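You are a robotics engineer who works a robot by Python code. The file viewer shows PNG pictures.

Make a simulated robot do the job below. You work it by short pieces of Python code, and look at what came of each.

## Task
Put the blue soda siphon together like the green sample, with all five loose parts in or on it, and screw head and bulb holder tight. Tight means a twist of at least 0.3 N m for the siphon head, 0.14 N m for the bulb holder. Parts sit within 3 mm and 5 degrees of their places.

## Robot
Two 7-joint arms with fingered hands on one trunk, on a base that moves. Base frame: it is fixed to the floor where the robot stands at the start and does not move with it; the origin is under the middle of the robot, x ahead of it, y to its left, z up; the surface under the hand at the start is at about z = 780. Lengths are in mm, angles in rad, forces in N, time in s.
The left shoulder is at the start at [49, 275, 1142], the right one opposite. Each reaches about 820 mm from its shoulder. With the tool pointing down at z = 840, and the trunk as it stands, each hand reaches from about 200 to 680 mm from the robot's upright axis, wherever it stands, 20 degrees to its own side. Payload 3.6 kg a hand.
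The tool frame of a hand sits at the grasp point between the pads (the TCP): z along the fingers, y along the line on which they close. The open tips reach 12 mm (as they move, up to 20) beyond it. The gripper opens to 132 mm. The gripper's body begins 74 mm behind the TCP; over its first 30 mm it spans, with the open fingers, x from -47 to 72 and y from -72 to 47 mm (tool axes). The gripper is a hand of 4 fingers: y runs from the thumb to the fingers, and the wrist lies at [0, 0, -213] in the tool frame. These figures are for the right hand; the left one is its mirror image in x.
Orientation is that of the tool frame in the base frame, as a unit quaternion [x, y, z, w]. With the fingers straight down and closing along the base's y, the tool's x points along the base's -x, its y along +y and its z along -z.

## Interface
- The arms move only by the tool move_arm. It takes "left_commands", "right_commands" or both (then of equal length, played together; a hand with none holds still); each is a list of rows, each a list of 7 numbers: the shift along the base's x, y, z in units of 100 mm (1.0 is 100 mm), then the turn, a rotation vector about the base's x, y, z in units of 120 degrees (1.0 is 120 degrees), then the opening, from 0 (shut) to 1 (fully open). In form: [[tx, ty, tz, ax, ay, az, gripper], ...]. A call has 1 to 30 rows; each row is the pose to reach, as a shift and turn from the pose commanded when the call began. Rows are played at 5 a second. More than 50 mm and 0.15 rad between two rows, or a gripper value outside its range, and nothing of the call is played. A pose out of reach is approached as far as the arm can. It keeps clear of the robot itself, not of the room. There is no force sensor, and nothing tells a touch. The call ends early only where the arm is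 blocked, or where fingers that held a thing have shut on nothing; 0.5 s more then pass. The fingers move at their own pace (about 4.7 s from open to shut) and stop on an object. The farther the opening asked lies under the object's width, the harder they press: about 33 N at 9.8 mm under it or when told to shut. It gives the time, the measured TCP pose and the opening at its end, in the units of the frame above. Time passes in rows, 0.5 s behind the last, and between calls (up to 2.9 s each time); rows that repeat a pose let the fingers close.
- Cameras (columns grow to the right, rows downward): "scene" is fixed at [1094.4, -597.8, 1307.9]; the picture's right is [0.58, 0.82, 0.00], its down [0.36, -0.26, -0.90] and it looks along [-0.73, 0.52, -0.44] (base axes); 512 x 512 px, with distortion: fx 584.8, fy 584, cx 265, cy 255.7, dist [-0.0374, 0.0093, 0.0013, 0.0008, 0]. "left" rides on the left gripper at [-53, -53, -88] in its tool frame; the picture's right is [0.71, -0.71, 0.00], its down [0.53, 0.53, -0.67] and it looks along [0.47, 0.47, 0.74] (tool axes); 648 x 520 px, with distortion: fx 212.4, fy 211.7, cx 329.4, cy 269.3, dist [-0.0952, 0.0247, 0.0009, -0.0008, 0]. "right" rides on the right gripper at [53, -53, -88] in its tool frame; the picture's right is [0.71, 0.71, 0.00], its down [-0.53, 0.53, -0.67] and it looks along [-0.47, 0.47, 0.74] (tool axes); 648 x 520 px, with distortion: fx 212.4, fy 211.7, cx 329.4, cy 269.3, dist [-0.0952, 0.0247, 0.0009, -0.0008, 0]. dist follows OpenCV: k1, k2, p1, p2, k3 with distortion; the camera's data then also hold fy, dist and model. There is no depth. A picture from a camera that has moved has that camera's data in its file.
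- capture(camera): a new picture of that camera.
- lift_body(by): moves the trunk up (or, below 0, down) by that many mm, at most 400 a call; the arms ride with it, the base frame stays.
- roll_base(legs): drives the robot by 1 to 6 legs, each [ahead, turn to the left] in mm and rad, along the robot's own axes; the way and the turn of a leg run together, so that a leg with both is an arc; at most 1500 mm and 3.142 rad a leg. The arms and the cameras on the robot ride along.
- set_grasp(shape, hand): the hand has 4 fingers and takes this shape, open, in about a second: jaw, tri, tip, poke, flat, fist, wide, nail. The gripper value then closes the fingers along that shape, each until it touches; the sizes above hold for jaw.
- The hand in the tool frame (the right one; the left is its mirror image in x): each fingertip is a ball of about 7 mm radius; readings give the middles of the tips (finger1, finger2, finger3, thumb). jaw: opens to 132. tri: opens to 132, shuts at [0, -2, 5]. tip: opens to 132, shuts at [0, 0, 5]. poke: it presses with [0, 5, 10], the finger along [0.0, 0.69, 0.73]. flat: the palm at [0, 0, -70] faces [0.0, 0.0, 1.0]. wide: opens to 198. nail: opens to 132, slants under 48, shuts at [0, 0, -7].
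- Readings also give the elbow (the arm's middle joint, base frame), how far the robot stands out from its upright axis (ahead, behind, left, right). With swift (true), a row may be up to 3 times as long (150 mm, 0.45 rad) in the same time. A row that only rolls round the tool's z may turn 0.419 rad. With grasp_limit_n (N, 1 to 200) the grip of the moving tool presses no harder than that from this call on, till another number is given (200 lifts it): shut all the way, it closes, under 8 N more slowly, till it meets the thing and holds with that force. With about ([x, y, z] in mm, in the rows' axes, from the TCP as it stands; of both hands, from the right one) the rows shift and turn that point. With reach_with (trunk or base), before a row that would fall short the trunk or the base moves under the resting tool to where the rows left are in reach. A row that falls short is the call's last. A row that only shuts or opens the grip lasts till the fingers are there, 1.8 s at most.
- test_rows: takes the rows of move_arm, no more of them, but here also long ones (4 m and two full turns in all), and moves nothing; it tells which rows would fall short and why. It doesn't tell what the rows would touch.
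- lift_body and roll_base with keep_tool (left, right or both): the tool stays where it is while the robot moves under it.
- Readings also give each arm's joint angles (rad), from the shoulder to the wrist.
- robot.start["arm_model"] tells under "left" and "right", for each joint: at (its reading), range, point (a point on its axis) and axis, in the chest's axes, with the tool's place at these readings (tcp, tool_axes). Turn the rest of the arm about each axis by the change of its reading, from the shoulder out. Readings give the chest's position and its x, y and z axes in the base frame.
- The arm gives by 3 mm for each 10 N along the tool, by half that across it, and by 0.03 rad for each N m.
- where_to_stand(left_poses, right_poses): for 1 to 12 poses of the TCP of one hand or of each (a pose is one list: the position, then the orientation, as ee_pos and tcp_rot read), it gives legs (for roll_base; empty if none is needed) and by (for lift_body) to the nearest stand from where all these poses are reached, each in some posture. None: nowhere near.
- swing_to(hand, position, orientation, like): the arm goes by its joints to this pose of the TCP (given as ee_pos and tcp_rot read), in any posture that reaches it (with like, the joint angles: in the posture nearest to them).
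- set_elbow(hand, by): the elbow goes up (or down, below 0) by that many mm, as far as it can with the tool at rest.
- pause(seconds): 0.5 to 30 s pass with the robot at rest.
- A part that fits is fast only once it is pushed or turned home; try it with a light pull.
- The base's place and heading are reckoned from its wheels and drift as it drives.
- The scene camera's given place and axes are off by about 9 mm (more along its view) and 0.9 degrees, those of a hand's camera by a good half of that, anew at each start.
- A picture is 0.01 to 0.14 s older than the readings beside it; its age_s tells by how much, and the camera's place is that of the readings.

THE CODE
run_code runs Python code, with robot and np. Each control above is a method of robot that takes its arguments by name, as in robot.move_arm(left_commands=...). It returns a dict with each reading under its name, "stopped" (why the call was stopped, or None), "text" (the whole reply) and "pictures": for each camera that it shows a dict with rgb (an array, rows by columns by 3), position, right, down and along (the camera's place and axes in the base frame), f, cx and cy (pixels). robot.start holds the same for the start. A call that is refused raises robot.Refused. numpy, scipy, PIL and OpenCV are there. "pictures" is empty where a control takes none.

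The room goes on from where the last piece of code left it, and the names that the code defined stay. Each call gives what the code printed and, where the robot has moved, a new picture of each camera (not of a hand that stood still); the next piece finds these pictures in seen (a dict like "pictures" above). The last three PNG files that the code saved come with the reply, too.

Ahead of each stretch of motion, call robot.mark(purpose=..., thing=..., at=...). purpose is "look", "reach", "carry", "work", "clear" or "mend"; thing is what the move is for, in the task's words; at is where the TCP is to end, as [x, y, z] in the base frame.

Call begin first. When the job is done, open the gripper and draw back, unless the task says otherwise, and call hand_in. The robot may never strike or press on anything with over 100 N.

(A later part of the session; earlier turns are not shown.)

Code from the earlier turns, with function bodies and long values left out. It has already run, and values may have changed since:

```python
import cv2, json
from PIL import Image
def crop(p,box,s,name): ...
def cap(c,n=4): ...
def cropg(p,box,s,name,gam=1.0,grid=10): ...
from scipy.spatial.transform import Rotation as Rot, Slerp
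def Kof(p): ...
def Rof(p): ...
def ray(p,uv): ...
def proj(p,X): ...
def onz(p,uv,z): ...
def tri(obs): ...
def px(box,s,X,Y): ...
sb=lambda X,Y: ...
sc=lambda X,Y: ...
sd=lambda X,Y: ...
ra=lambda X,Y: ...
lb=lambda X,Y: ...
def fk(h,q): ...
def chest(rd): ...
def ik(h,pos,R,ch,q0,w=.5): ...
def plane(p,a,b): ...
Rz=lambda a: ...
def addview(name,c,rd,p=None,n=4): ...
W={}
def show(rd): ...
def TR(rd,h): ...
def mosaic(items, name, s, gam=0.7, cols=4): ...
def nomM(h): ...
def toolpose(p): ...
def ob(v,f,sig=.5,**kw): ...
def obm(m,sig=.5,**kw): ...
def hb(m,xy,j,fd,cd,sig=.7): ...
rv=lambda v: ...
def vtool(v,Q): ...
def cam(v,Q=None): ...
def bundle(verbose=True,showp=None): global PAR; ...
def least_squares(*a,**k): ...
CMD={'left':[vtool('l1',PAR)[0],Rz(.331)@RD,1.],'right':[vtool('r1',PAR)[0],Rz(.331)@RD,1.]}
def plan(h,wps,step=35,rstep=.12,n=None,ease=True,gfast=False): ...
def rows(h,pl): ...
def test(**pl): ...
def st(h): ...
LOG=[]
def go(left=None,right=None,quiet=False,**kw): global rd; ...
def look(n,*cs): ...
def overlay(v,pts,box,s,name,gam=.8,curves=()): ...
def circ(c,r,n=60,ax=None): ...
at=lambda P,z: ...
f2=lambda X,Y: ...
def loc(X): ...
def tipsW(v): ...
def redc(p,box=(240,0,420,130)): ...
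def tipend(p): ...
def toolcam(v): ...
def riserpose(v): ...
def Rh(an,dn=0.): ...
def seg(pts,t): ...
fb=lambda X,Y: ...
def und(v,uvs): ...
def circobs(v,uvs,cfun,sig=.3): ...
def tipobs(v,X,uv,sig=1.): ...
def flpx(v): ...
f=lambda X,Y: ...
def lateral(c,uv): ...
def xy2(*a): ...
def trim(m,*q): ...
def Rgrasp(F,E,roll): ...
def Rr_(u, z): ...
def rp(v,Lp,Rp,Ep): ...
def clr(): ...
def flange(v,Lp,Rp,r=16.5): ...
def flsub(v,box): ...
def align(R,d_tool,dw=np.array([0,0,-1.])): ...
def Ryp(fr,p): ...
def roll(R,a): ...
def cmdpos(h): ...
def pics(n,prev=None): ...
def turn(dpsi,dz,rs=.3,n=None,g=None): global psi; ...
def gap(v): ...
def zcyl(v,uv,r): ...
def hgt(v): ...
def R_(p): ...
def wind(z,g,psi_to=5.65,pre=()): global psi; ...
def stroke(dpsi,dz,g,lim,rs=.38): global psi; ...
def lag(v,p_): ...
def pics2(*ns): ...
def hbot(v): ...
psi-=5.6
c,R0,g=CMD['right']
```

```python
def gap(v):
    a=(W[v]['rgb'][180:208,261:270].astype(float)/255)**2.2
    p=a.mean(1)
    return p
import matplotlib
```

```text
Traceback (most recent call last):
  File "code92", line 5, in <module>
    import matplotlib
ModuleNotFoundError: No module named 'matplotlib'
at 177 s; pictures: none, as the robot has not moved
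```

```python
np.set_printoptions(linewidth=200)
for k in range(59,65):
    a=W['s%d'%k]['rgb'][183:206,261:270].astype(float).mean(1)
    print(k,'R',a[:,0].round().astype(int))
for k in range(59,65):
    a=W['s%d'%k]['rgb'][183:206,261:270].astype(float).mean(1)
    print(k,'B',a[:,2].round().astype(int))
# lag history from LOG
for cm,r in LOG[-32:]:
    t,R=TR(r,'right');c_,C_=chest(r);R3=C_@fk('right',r['right_joint angles'])[1]
    Rc=cm['right'][1]
    print(r['t'],np.round(cm['right'][0],1),round(cm['right'][2],2),'q7',r['right_joint angles'][6],[round(Rot.from_matrix(x@Rc.T).as_rotvec()[2]*1e3,1) for x in (R,R3)])
```

```text
59 R [19 19 19 22 36 58 63 65 66 68 70 71 71 70 67 64 61 58 59 65 69 75 83]
60 R [ 17  17  18  17  18  18  27  47  55  59  61  63  65  65  62  59  56  54  60  66  75  92 110]
61 R [17 17 17 16 16 17 22 40 53 56 56 57 56 55 55 53 51 50 55 65 71 83 97]
62 R [18 18 18 18 18 17 17 18 27 49 54 55 56 56 55 54 52 50 54 61 66 79 96]
63 R [ 15  15  15  15  15  15  15  15  21  40  46  48  49  51  51  52  52  51  54  63  70  88 111]
64 R [15 15 15 15 15 15 15 15 20 36 46 49 51 52 52 54 53 52 55 59 62 68 74]
59 B [ 8  8  6  4  6 16 13 11 11 12 12 13 12 12 11  9  9  9 13 22 26 31 41]
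60 B [ 8  8  8  8  7  4  4 12 11 10  9 10 11 10  9  8  7  8 18 25 34 48 65]
61 B [ 7  7  7  7  7  5  3 10 12  9  8  8  8  7  7  7  6  6 13 24 30 40 54]
62 B [ 7  8  8  8  8  7  7  3  3 13 10  8  8  8  8  7  7  7 13 23 28 38 54]
63 B [ 7  6  6  6  6  6  6  3  2 10  8  6  7  6  6  6  6  7 12 23 29 44 63]
64 B [ 6  6  6  7  7  6  6  4  3  8  9  7  6  6  7  7  7  9 15 21 25 32 38]
85.1 [ 525.3 -168.3 1030. ] 0.25 q7 -2.745 [np.float64(-2.1), np.float64(-3.2)]
87.0 [ 525.3 -168.3 1027.6] 0.25 q7 -1.253 [np.float64(-5.2), np.float64(-3.4)]
88.5 [ 525.3 -168.3 1023.6] 0.25 q7 0.232 [np.float64(-3.2), np.float64(-2.4)]
90.4 [ 525.3 -168.3 1023.6] 0.25 q7 2.815 [np.float64(-4.0), np.float64(-2.3)]
94.9 [ 525.1 -168.6 1062. ] 0.27 q7 -2.81 [np.float64(-1.5), np.float64(-0.7)]
99.0 [ 525.1 -168.6 1059. ] 0.08 q7 2.822 [np.float64(2.0), np.float64(1.0)]
103.3 [ 525.1 -168.6 1059. ] 0.26 q7 -2.813 [np.float64(3.0), np.float64(3.2)]
107.6 [ 525.1 -168.6 1056.5] 0.08 q7 2.833 [np.float64(-4.0), np.float64(-6.8)]
112.6 [ 525.1 -168.6 1056.5] 0.26 q7 -2.812 [np.float64(3.0), np.float64(0.7)]
115.7 [ 525.1 -168.6 1055.5] 0.08 q7 -0.635 [np.float64(9.1), np.float64(8.4)]
116.6 [ 525.1 -168.6 1055.5] 0.08 q7 -0.384 [np.float64(-0.4), np.float64(1.5)]
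119.5 [ 525.1 -168.6 1020. ] 0.47 q7 -0.97 [np.float64(-2.2), np.float64(-3.0)]
121.4 [ 525.6 -169.1 1020. ] 0.2 q7 -0.635 [np.float64(10.5), np.float64(12.4)]
122.3 [ 524.8 -170.1 1020. ] 0.2 q7 -0.482 [np.float64(13.3), np.float64(15.5)]
124.2 [ 524.8 -170.1 1020. ] 0.53 q7 -0.492 [np.float64(-0.6), np.float64(1.1)]
128.7 [ 525.8 -173.1 1092. ] 0.53 q7 -0.517 [np.float64(-0.6), np.float64(-0.3)]
133.4 [380.5  58.6 890. ] 0.25 q7 0.223 [np.float64(-2.3), np.float64(-1.4)]
134.7 [379.3  58.6 841.7] 0.22 q7 0.265 [np.float64(-2.3), np.float64(-3.4)]
135.7 [379.3  58.6 841.7] 0.1 q7 0.265 [np.float64(-2.3), np.float64(-1.1)]
140.4 [ 526.6 -176.7 1126. ] 0.1 q7 -0.599 [np.float64(-2.3), np.float64(0.9)]
142.5 [ 526.9 -176.7 1089. ] 0.1 q7 -0.588 [np.float64(-2.3), np.float64(-1.3)]
143.8 [ 526.9 -176.7 1086. ] 0.28 q7 -0.585 [np.float64(-2.3), np.float64(-1.4)]
148.0 [ 734.5 -240.8  875. ] 0.38 q7 -2.606 [np.float64(-0.8), np.float64(0.9)]
149.4 [ 735.8 -241.7  826.5] 0.34 q7 -2.651 [np.float64(-0.8), np.float64(1.4)]
150.7 [ 735.8 -241.7  826.5] 0.2 q7 -2.649 [np.float64(-0.8), np.float64(0.9)]
155.7 [ 526.6 -176.7 1154. ] 0.2 q7 -2.838 [np.float64(3.0), np.float64(3.5)]
157.8 [ 526.9 -176.6 1101.5] 0.2 q7 -2.813 [np.float64(3.0), np.float64(0.7)]
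161.3 [ 526.9 -176.6 1096.3] 0.2 q7 2.67 [np.float64(-8.0), np.float64(-6.4)]
165.6 [ 526.9 -176.6 1096.3] 0.34 q7 -2.813 [np.float64(1.1), np.float64(0.8)]
170.1 [ 526.9 -176.6 1093.3] 0.2 q7 2.672 [np.float64(-2.0), np.float64(-0.9)]
174.4 [ 526.9 -176.6 1093.3] 0.34 q7 -2.813 [np.float64(3.0), np.float64(2.5)]
177.3 [ 526.9 -176.6 1092.2] 0.2 q7 -0.195 [np.float64(-1.1), np.float64(-2.2)]
at 177 s; pictures: none, as the robot has not moved
```

```python
robot.mark(purpose='work',thing='bulb holder',at=[526.9,-176.6,1092.2])
stroke(-0.3,0,0.15,20,rs=.1)
look(65,'right','scene');print(hbot('s65'),lag('r65',psi));st('left')
pics2(64,65)
```

```text
t 178.6 chest [30.2, -9.3, 1117.9] {"right joints allow a turn about the tool's z of": [2.967, -3.142]}
right pos [ 527.9 -178.3 1092.8] err [ 1.  -1.7  0.6] rot err mrad [-1.38  2.47  0.49] w 31.4 
  tips [[19.4, 0.2, 4.3], [-0.1, 20.3, 5.5], [-22.3, -0.3, 4.2], [-0.4, -19.8, 5.2]] 
  q [2.032, 1.401, -1.649, 1.826, -1.089, 1.6, 0.101] elbow [378.3, -426.9, 1284.7]
1049.29 [0.49 0.46 0.18]
left pos [ 517.3 -166.9  867.3] err [-0.2  0.4  1.7] rot err mrad [ 0.93  1.86 -2.79] w 128.8 
  tips [[-72.3, 0.1, 4.7], [-0.6, 72.4, 5.5], [72.9, 0.0, 4.7], [0.4, -76.2, 3.6]] 
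  q [1.232, -0.131, -1.593, 1.094, -0.909, -0.466, -0.154] elbow [253.2, 230.6, 988.7]
at 179 s; pictures: scene, right, a.png, b.png
```

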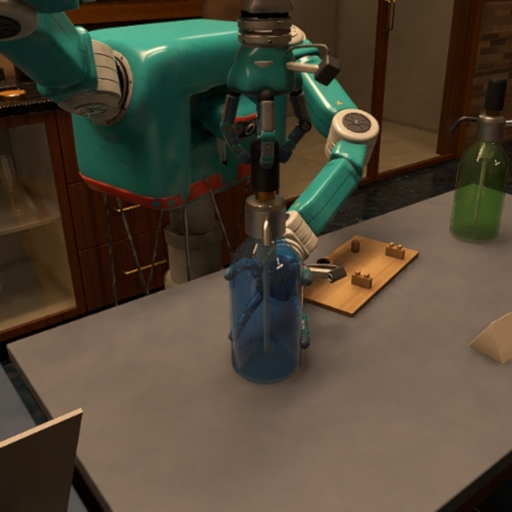

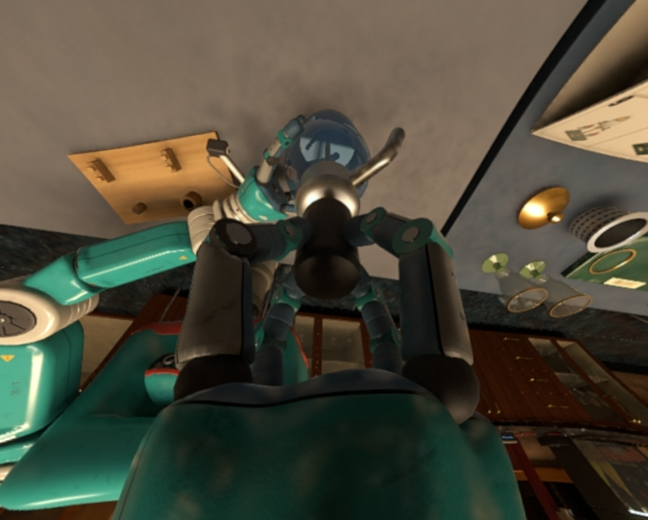

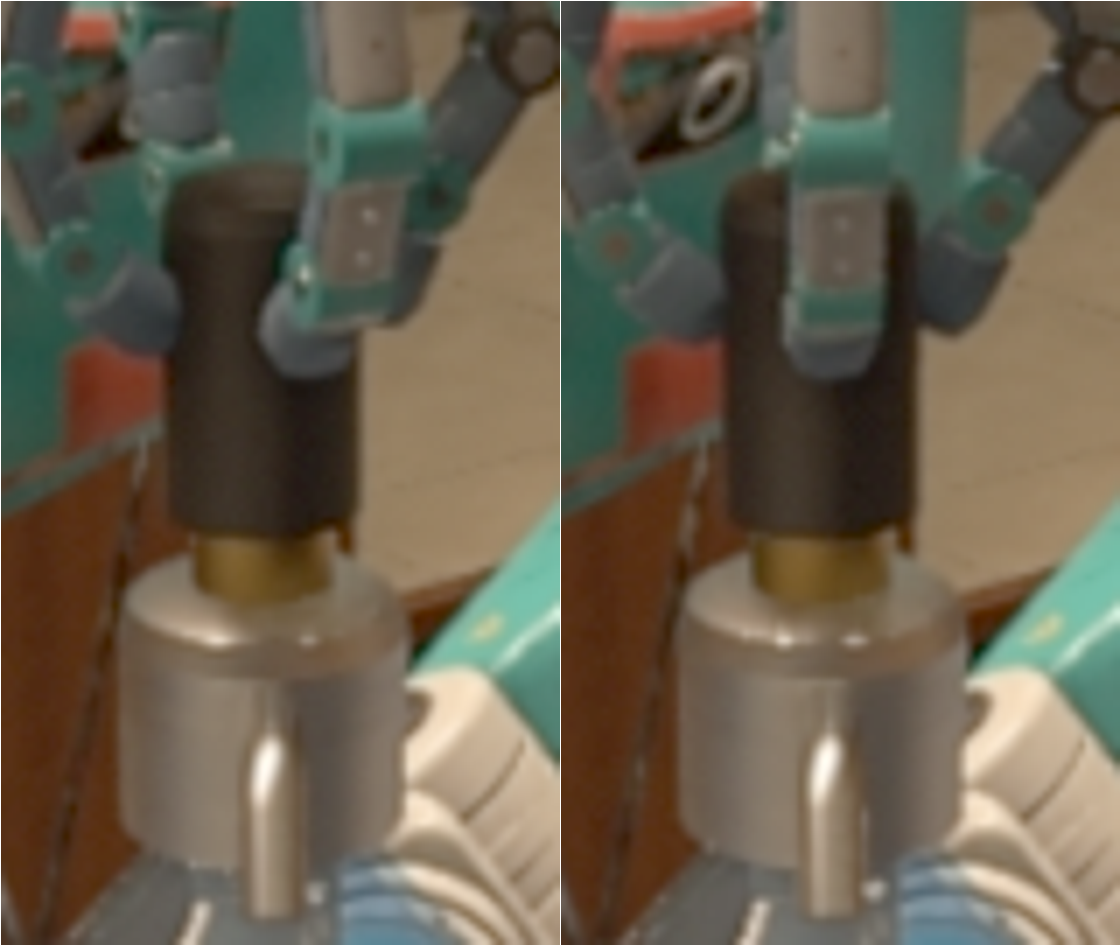

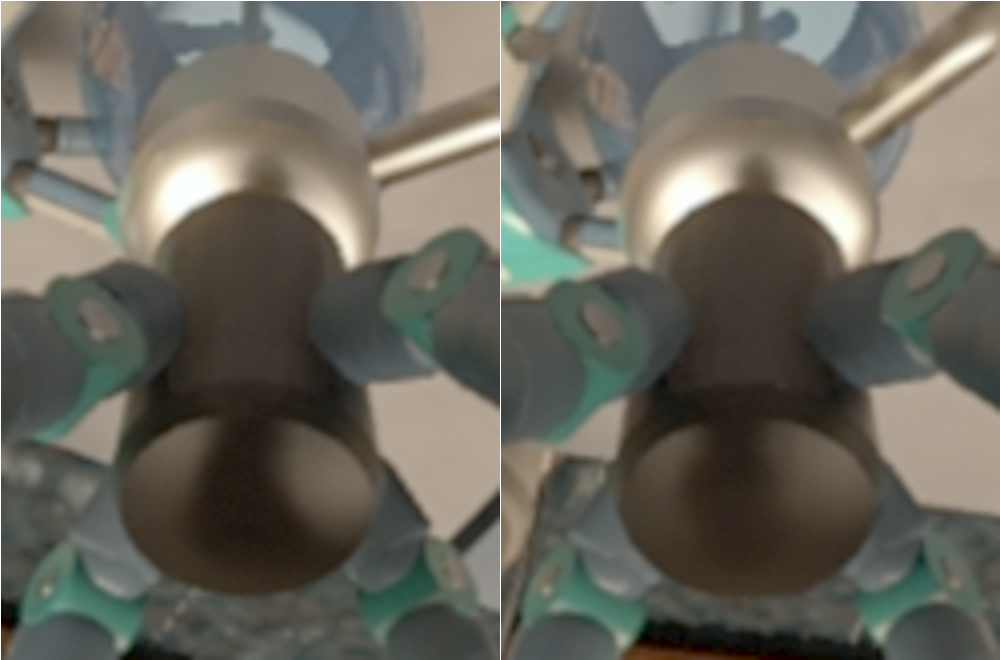

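```python
def avgcap(c,n=16):
    return np.mean([robot.capture(camera=c)['pictures'][c]['rgb'].astype(float) for _ in range(n)],0)
A65=avgcap('right');S65=avgcap('scene')
def enh(a,box=(285,185,85,120),s=8,sig=4,gain=14):
    x,y,w,h=box;g=a.astype(np.float32).mean(2)[y:y+h,x:x+w];l=np.log(g+5);d=l-cv2.GaussianBlur(l,(0,0),sig)
    return cv2.resize(np.clip(128+d*gain*100,0,255).astype(np.uint8),None,fx=s,fy=s,interpolation=cv2.INTER_CUBIC)
Image.fromarray(np.hstack([enh(W['r64']['rgb']),enh(A65)])).save('a.png')
Image.fromarray(np.hstack([enh(W['s64']['rgb'],(240,130,55,80),12),enh(S65,(240,130,55,80),12)])).save('b.png')
r_=robot.capture(camera='right');print({k:v for k,v in r_.items() if k not in('pictures','text')})
```

```text
{'stopped': None, 'taken': ''}
at 179 s; pictures: a.png, b.png
```

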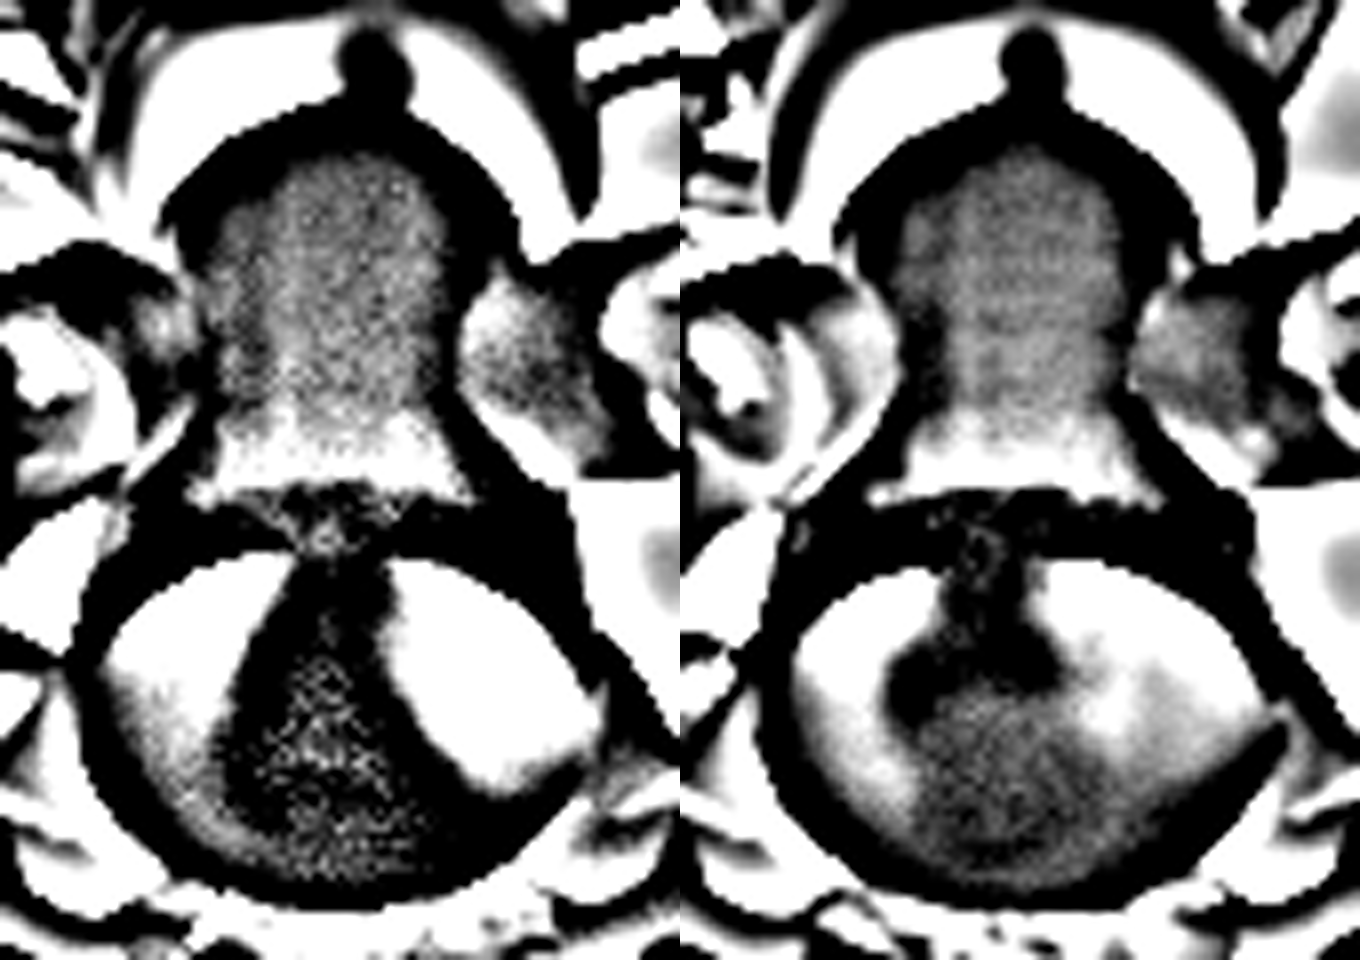

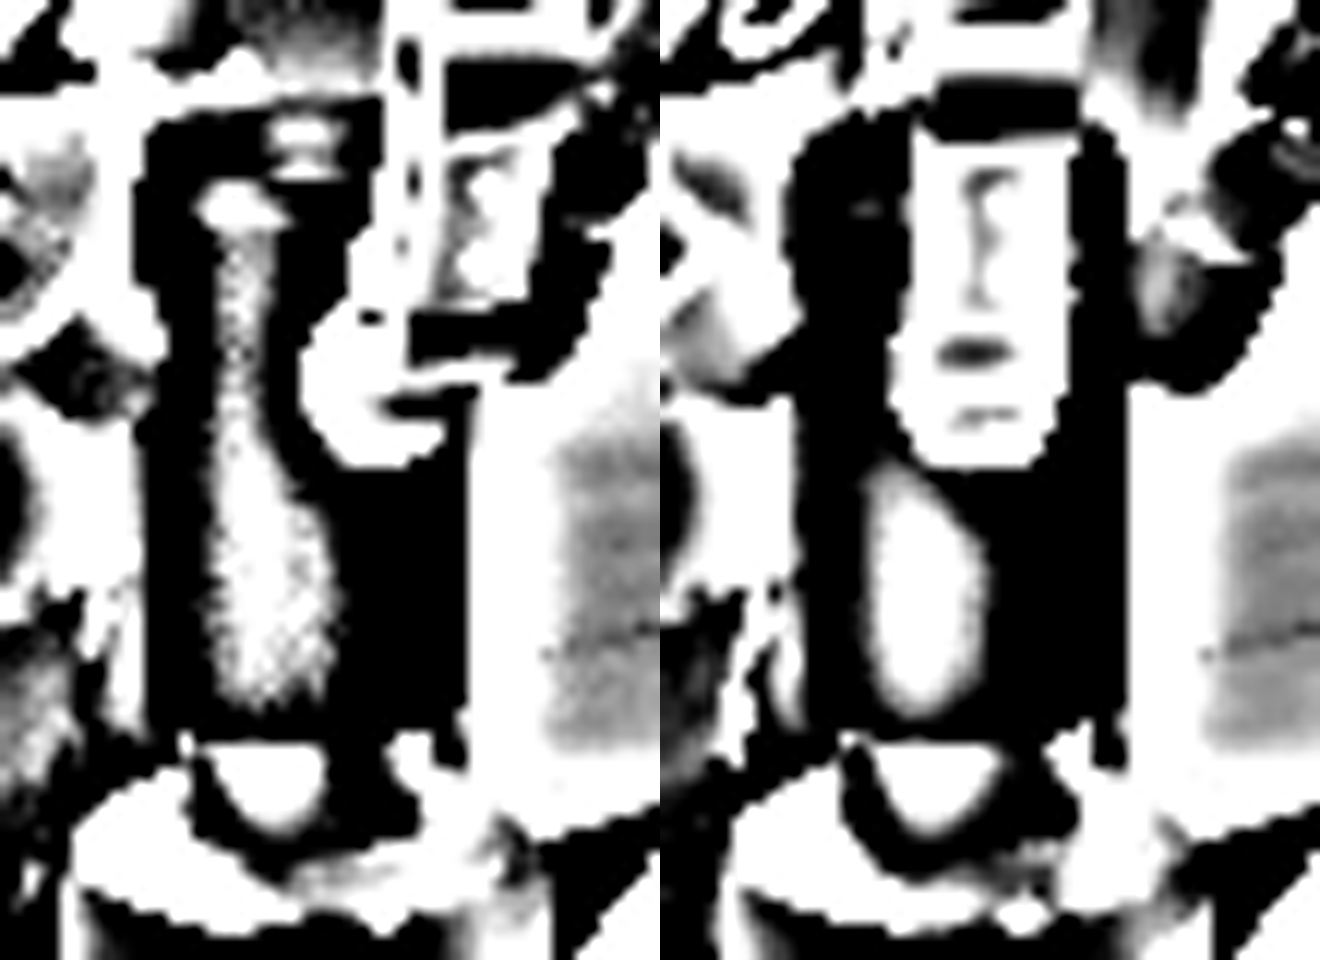

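```python
robot.mark(purpose='work',thing='bulb holder',at=[526.9,-176.6,1092.1])
stroke(-0.3,-0.1,0.10,28,rs=.1)
look(66,'right','scene');print(hbot('s66'),lag('r66',psi));st('left')
pics2(65,66)
A66=avgcap('right');S66=avgcap('scene')
def enh2(a,box=(308,203,40,36),s=14,gain=40):
    x,y,w,h=box;g=a.astype(np.float32).mean(2)[y:y+h,x:x+w];d=g-cv2.medianBlur(g,5)
    return cv2.resize(np.clip(128+d*gain*3,0,255).astype(np.uint8),None,fx=s,fy=s,interpolation=cv2.INTER_CUBIC)
Image.fromarray(np.hstack([enh2(A65),enh2(A66)])).save('c.png')
```

```text
t 179.9 chest [30.2, -9.3, 1118.1] {"right joints allow a turn about the tool's z of": [2.793, -3.491]}
right pos [ 526.7 -177.  1093.2] err [-0.2 -0.4  1.1] rot err mrad [-1.    2.65  3.97] w 30.8 
  tips [[19.4, 0.2, 4.3], [-0.1, 20.3, 5.5], [-21.1, -0.4, 3.5], [-0.4, -19.8, 5.2]] 
  q [2.066, 1.396, -1.698, 1.822, -1.079, 1.583, 0.386] elbow [376.1, -425.9, 1292.2]
1049.05 [3.97 3.88 4.28]
left pos [ 517.5 -166.9  867.3] err [0.  0.4 1.7] rot err mrad [-1.43  4.3  -2.08] w 128.9 
  tips [[-72.3, 0.1, 4.7], [-0.6, 72.4, 5.5], [72.9, 0.0, 4.7], [0.4, -76.2, 3.6]] 
  q [1.232, -0.131, -1.592, 1.094, -0.909, -0.466, -0.152] elbow [253.2, 230.6, 988.7]
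at 180 s; pictures: scene, right, a.png, b.png, c.png
```

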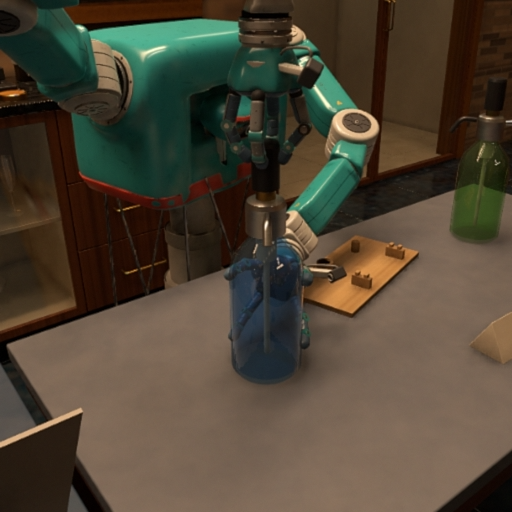

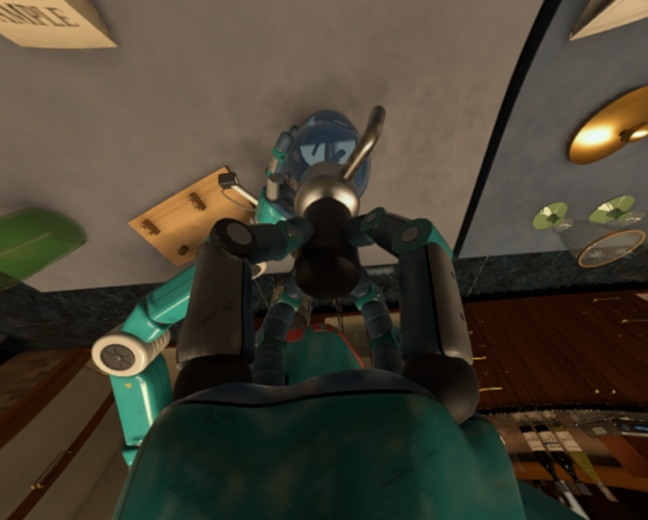

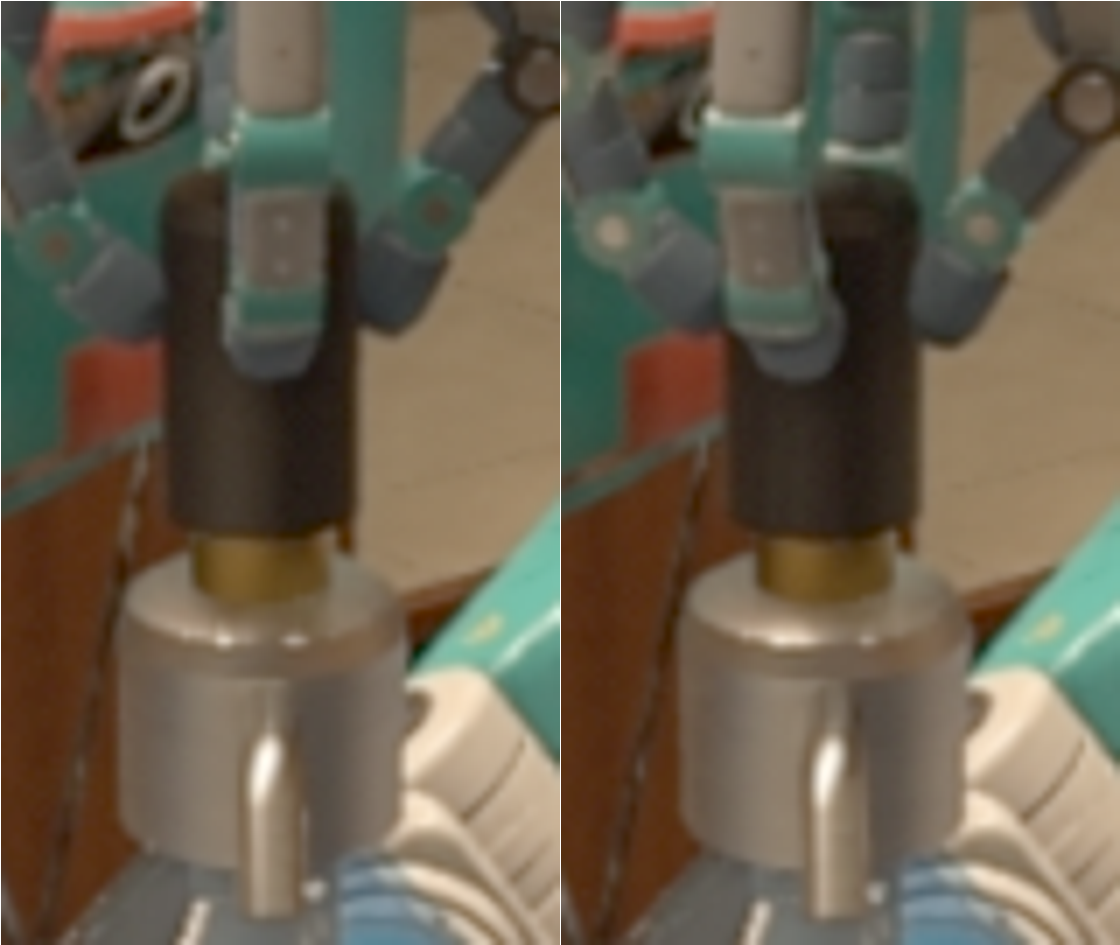

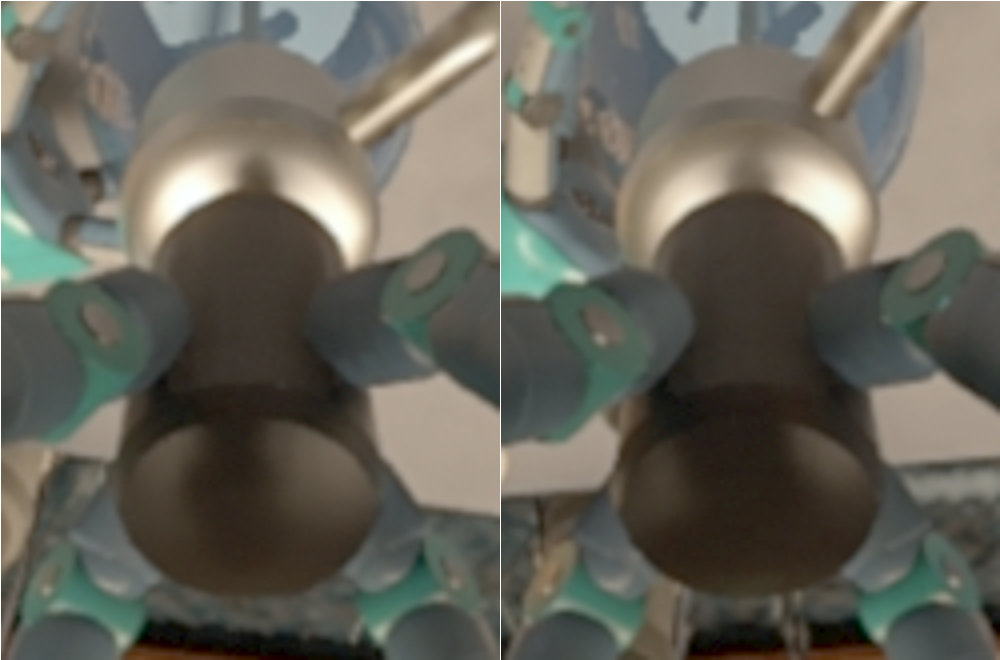

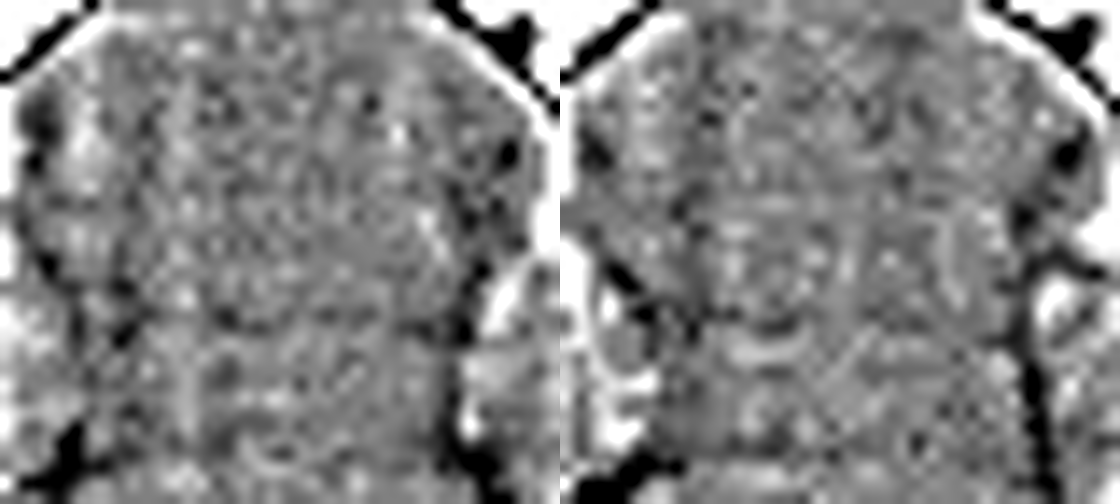

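```python
robot.mark(purpose='work',thing='bulb holder',at=[526.9,-176.6,1092.0])
turn(-0.3,-0.1,n=3)
look(67,'right','scene');print(hbot('s67'),lag('r67',psi));st('left')
pics2(66,67)
A67=avgcap('right');S67=avgcap('scene')
Image.fromarray(np.hstack([enh2(A66),enh2(A67)])).save('c.png')
for a in (S65,S66,S67): print(a[183:206,261:270,0].mean(1).round(1))
```

```text
t 181.0 chest [30.2, -9.3, 1118.1] {"right joints allow a turn about the tool's z of": [2.443, -3.665]}
right pos [ 526.3 -177.3 1093.1] err [-0.6 -0.7  1.1] rot err mrad [-2.27  3.85 -3.34] w 30.8 
  tips [[19.4, 0.2, 4.3], [-0.1, 20.3, 5.5], [-21.1, -0.4, 3.5], [-0.4, -19.8, 5.2]] 
  q [2.082, 1.398, -1.717, 1.824, -1.075, 1.576, 0.689] elbow [373.9, -418.3, 1291.8]
1048.61 [-3.34 -2.18 -2.6 ]
left pos [ 517.4 -166.9  867.3] err [-0.1  0.4  1.7] rot err mrad [ 0.93  1.86 -2.79] w 128.8 
  tips [[-71.9, 0.7, 3.8], [-0.6, 72.4, 5.5], [72.9, 0.0, 4.7], [0.4, -76.2, 3.6]] 
  q [1.232, -0.131, -1.593, 1.094, -0.909, -0.466, -0.154] elbow [253.2, 230.6, 988.7]
[16.1 16.1 15.9 16.1 16.1 16.2 16.5 17.1 23.2 42.1 51.9 54.4 55.5 55.9 55.7 55.5 54.5 53.2 55.3 57.8 62.7 71.8 82.8]
[ 13.1  13.1  13.   12.9  13.   13.1  13.4  14.   18.3  34.6  48.   51.1  51.9  52.   52.   51.9  51.1  50.6  58.4  67.1  80.1 101.  123.1]
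[ 15.9  16.1  16.2  16.   15.8  15.9  16.1  16.9  19.9  33.3  47.4  50.9  51.9  52.4  52.5  52.2  51.1  51.9  65.   76.8  94.  120.2 145.5]
at 181 s; pictures: scene, right, a.png, b.png, c.png
```

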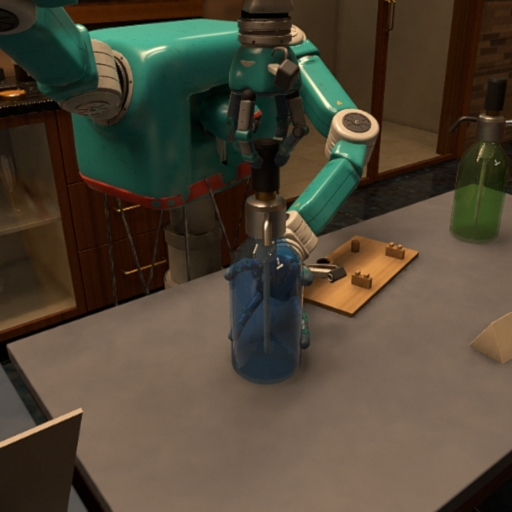

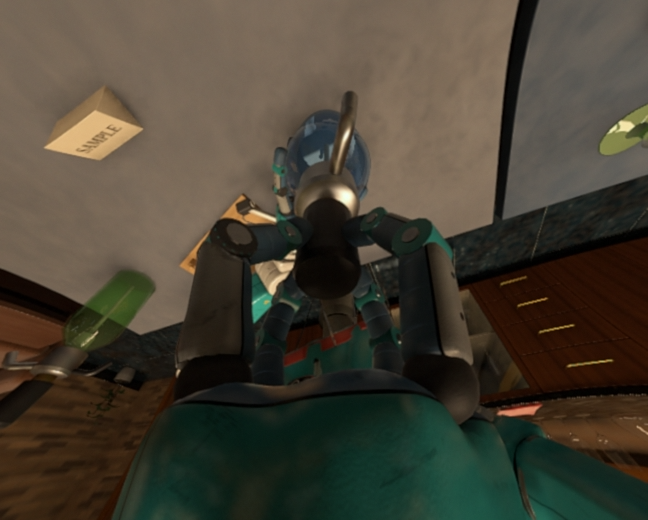

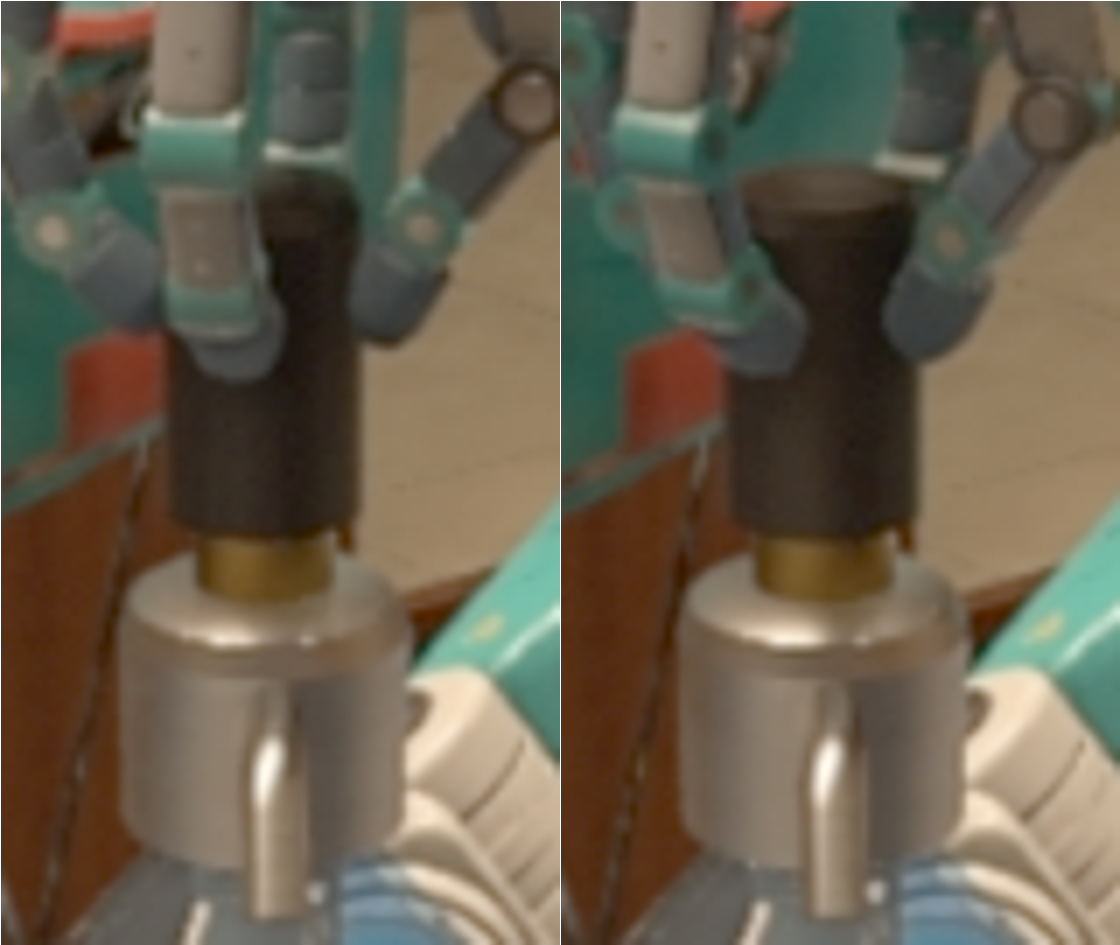

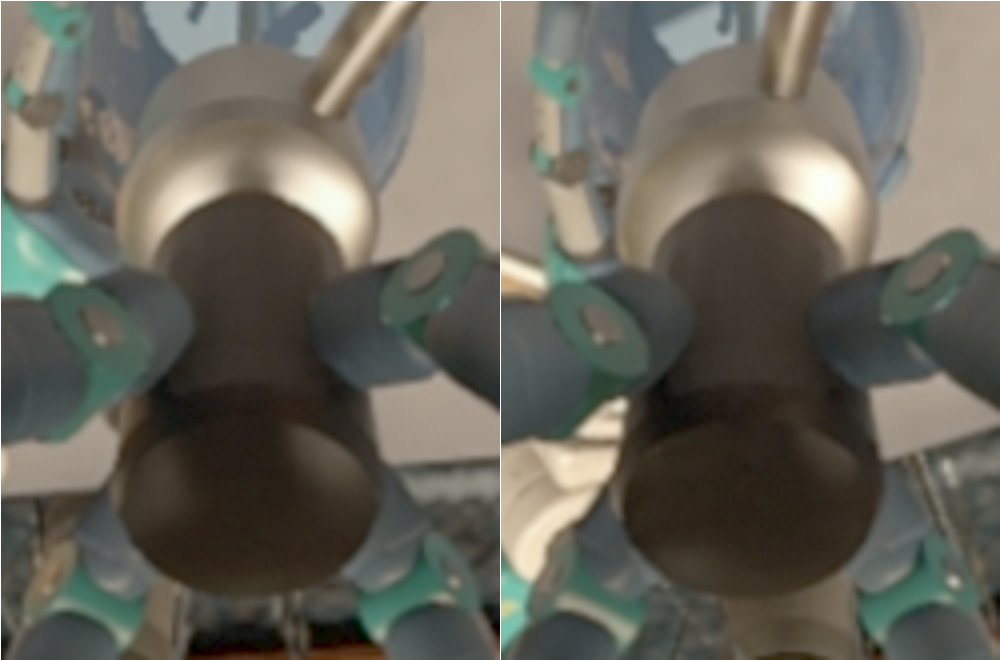

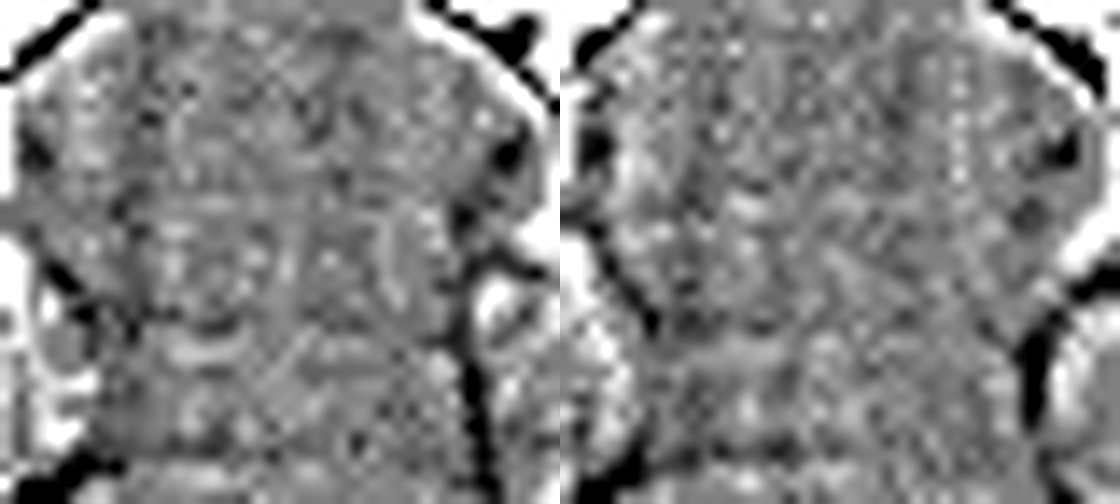

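```python
robot.mark(purpose='work',thing='bulb holder',at=[526.9,-176.6,1091.5])
c,R,g=CMD['right'];d=-0.05-psi;n=6
go(right=[(c+[0,0,-.5*k/n],R_(psi+d*k/n),0.2) for k in range(1,n+1)],grasp_limit_n=8);psi+=d
look(68,'right','scene');print(hbot('s68'),lag('r68',psi));st('left')
pics2(62,68)
A68=avgcap('right');S68=avgcap('scene')
Image.fromarray(np.hstack([enh2(A67),enh2(A68)])).save('c.png')
for a in (S65,S66,S67,S68): print(a[183:206,261:270,0].mean(1).round(1))
```

```text
t 182.7 chest [29.9, -9.3, 1118.2] {"right joints allow a turn about the tool's z of": [0.349, -5.76]}
right pos [ 526.4 -176.6 1093.1] err [-0.5  0.   1.6] rot err mrad [-3.95  2.1  -5.99] w 30.5 
  tips [[21.2, -0.5, 4.1], [-0.1, 20.3, 5.5], [-21.9, -0.1, 4.7], [-0.3, -21.1, 5.0]] 
  q [2.272, 1.365, -1.981, 1.82, -1.004, 1.478, 2.677] elbow [362.1, -413.0, 1319.4]
1047.92 [-5.99 -7.81 -7.07]
left pos [ 517.8 -166.9  867.3] err [0.3 0.4 1.7] rot err mrad [ 0.99  5.29 -3.12] w 128.9 
  tips [[-71.9, 0.7, 3.8], [0.5, 70.7, 5.4], [71.1, 0.5, 3.6], [0.4, -76.2, 3.6]] 
  q [1.232, -0.133, -1.592, 1.091, -0.908, -0.464, -0.154] elbow [253.2, 230.6, 988.7]
[16.1 16.1 15.9 16.1 16.1 16.2 16.5 17.1 23.2 42.1 51.9 54.4 55.5 55.9 55.7 55.5 54.5 53.2 55.3 57.8 62.7 71.8 82.8]
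[ 13.1  13.1  13.   12.9  13.   13.1  13.4  14.   18.3  34.6  48.   51.1  51.9  52.   52.   51.9  51.1  50.6  58.4  67.1  80.1 101.  123.1]
[ 15.9  16.1  16.2  16.   15.8  15.9  16.1  16.9  19.9  33.3  47.4  50.9  51.9  52.4  52.5  52.2  51.1  51.9  65.   76.8  94.  120.2 145.5]
[16.  16.1 16.2 15.9 15.8 15.8 15.9 16.1 17.1 23.6 40.4 51.8 53.8 53.8 52.9 51.4 49.8 48.3 53.1 61.8 67.5 77.7 90.4]
at 183 s; pictures: scene, right, a.png, b.png, c.png
```

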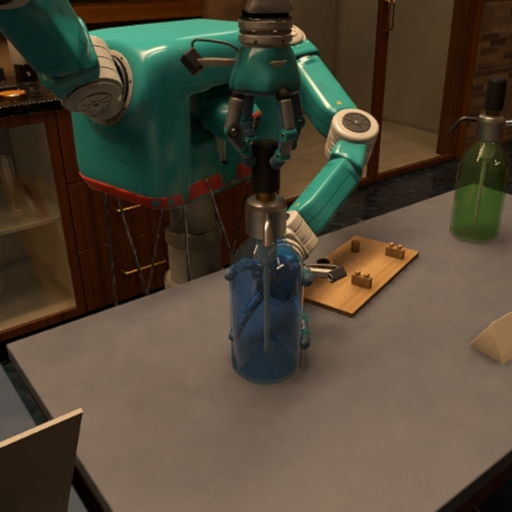

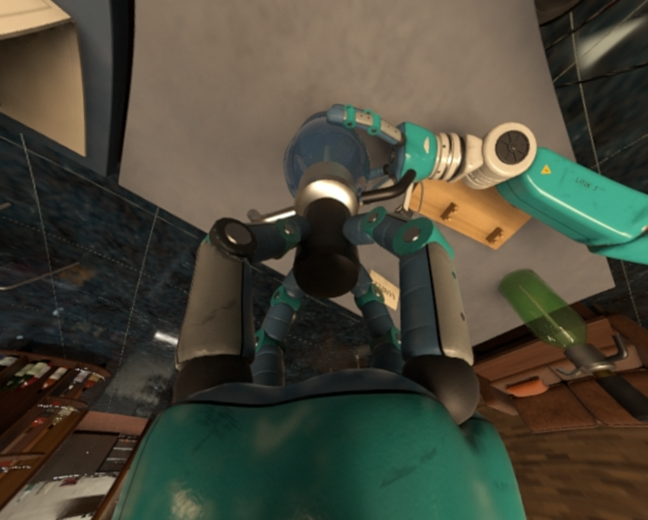

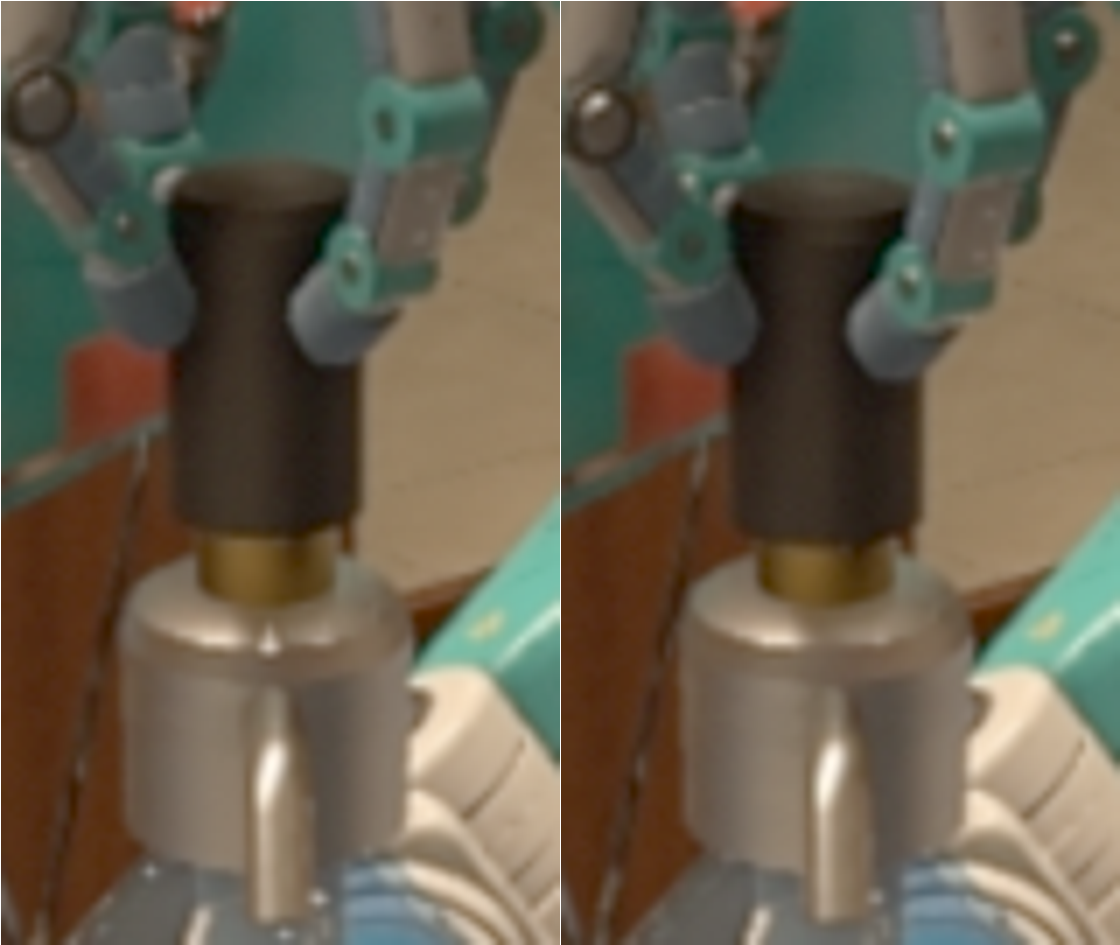

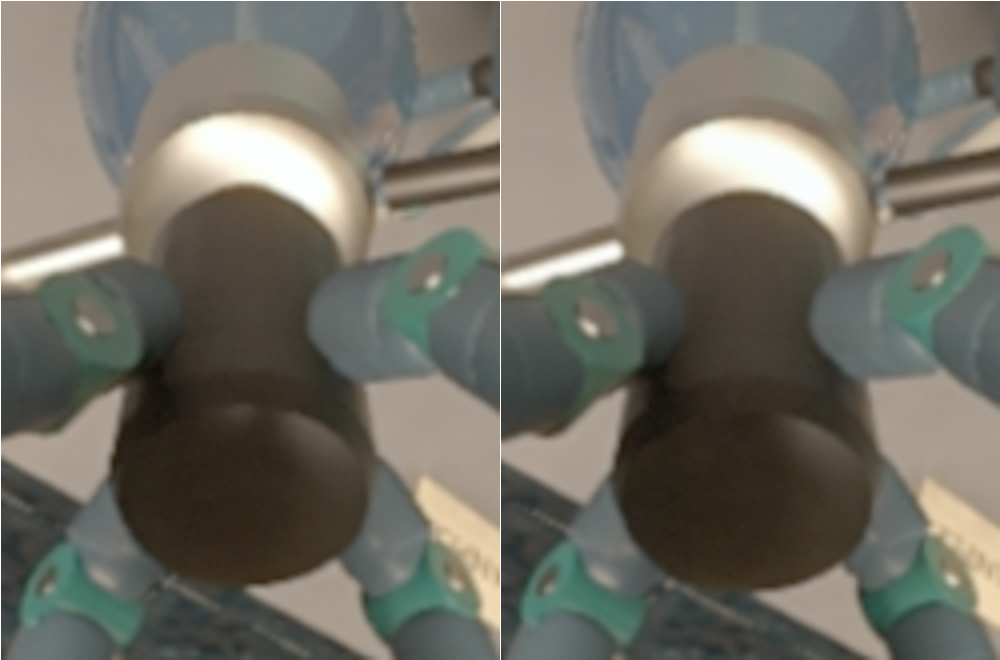

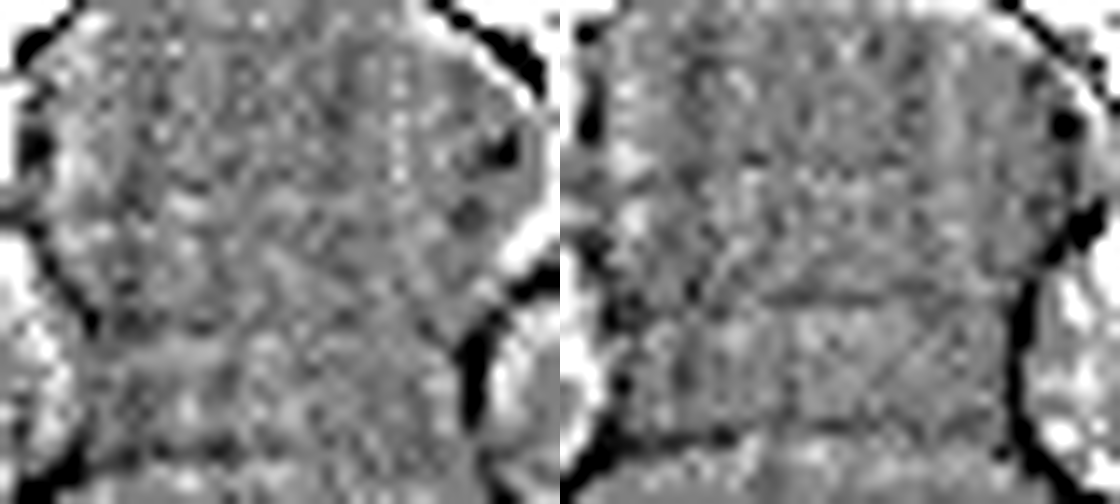

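```python
robot.mark(purpose='work',thing='bulb holder',at=[526.9,-176.6,1089.8])
c,R0,g=CMD['right']
wind(1091.5,0.34,psi_to=5.55,pre=[(c,R0,0.34)])
look(69,'right','scene');print(hbot('s69'),lag('r69',psi));S69=avgcap('scene',8)
stroke(-4.18,-1.3,0.2,8)
look(70,'right','scene');print(hbot('s70'),lag('r70',psi));st('left')
A70=avgcap('right');S70=avgcap('scene')
pics2(69,70)
for a in (S68,S69,S70): print(a[183:206,261:270,0].mean(1).round(1))
```

```text
1047.33 [3.   3.46 2.51]
t 190.5 chest [29.8, -9.4, 1118.0] {"right joints allow a turn about the tool's z of": [1.745, -4.363]}
right pos [ 527.4 -178.  1093. ] err [ 0.5 -1.4  2.8] rot err mrad [-1.27  1.55  8.21] w 33.3 
  tips [[22.2, -0.2, 4.9], [0.7, 21.9, 4.6], [-20.6, 0.4, 3.5], [0.7, -22.8, 4.4]] 
  q [2.14, 1.391, -1.798, 1.824, -1.054, 1.545, 1.285] elbow [370.3, -421.1, 1302.1]
1046.91 [8.21 7.55 5.92]
left pos [ 514.6 -166.8  866.1] err [-2.9  0.5  0.5] rot err mrad [-2.18  1.58 -6.54] w 128.0 
  tips [[-70.8, 0.2, 4.9], [0.5, 70.7, 5.4], [73.2, 0.3, 4.6], [0.2, -74.2, 3.7]] 
  q [1.229, -0.129, -1.592, 1.096, -0.922, -0.463, -0.145] elbow [252.9, 232.6, 986.0]
[16.  16.1 16.2 15.9 15.8 15.8 15.9 16.1 17.1 23.6 40.4 51.8 53.8 53.8 52.9 51.4 49.8 48.3 53.1 61.8 67.5 77.7 90.4]
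[ 14.8  15.   14.9  14.7  14.8  15.   14.9  15.   15.4  19.4  33.5  47.6  50.9  51.9  51.9  51.9  51.4  50.3  53.   61.4  69.5  90.4 116.4]
[15.7 15.8 15.7 15.5 15.5 15.6 15.6 15.7 15.7 17.3 25.6 39.  45.8 48.2 49.3 49.7 50.1 50.2 50.2 49.8 53.1 66.5 84.5]
at 191 s; pictures: scene, right, a.png, b.png
```

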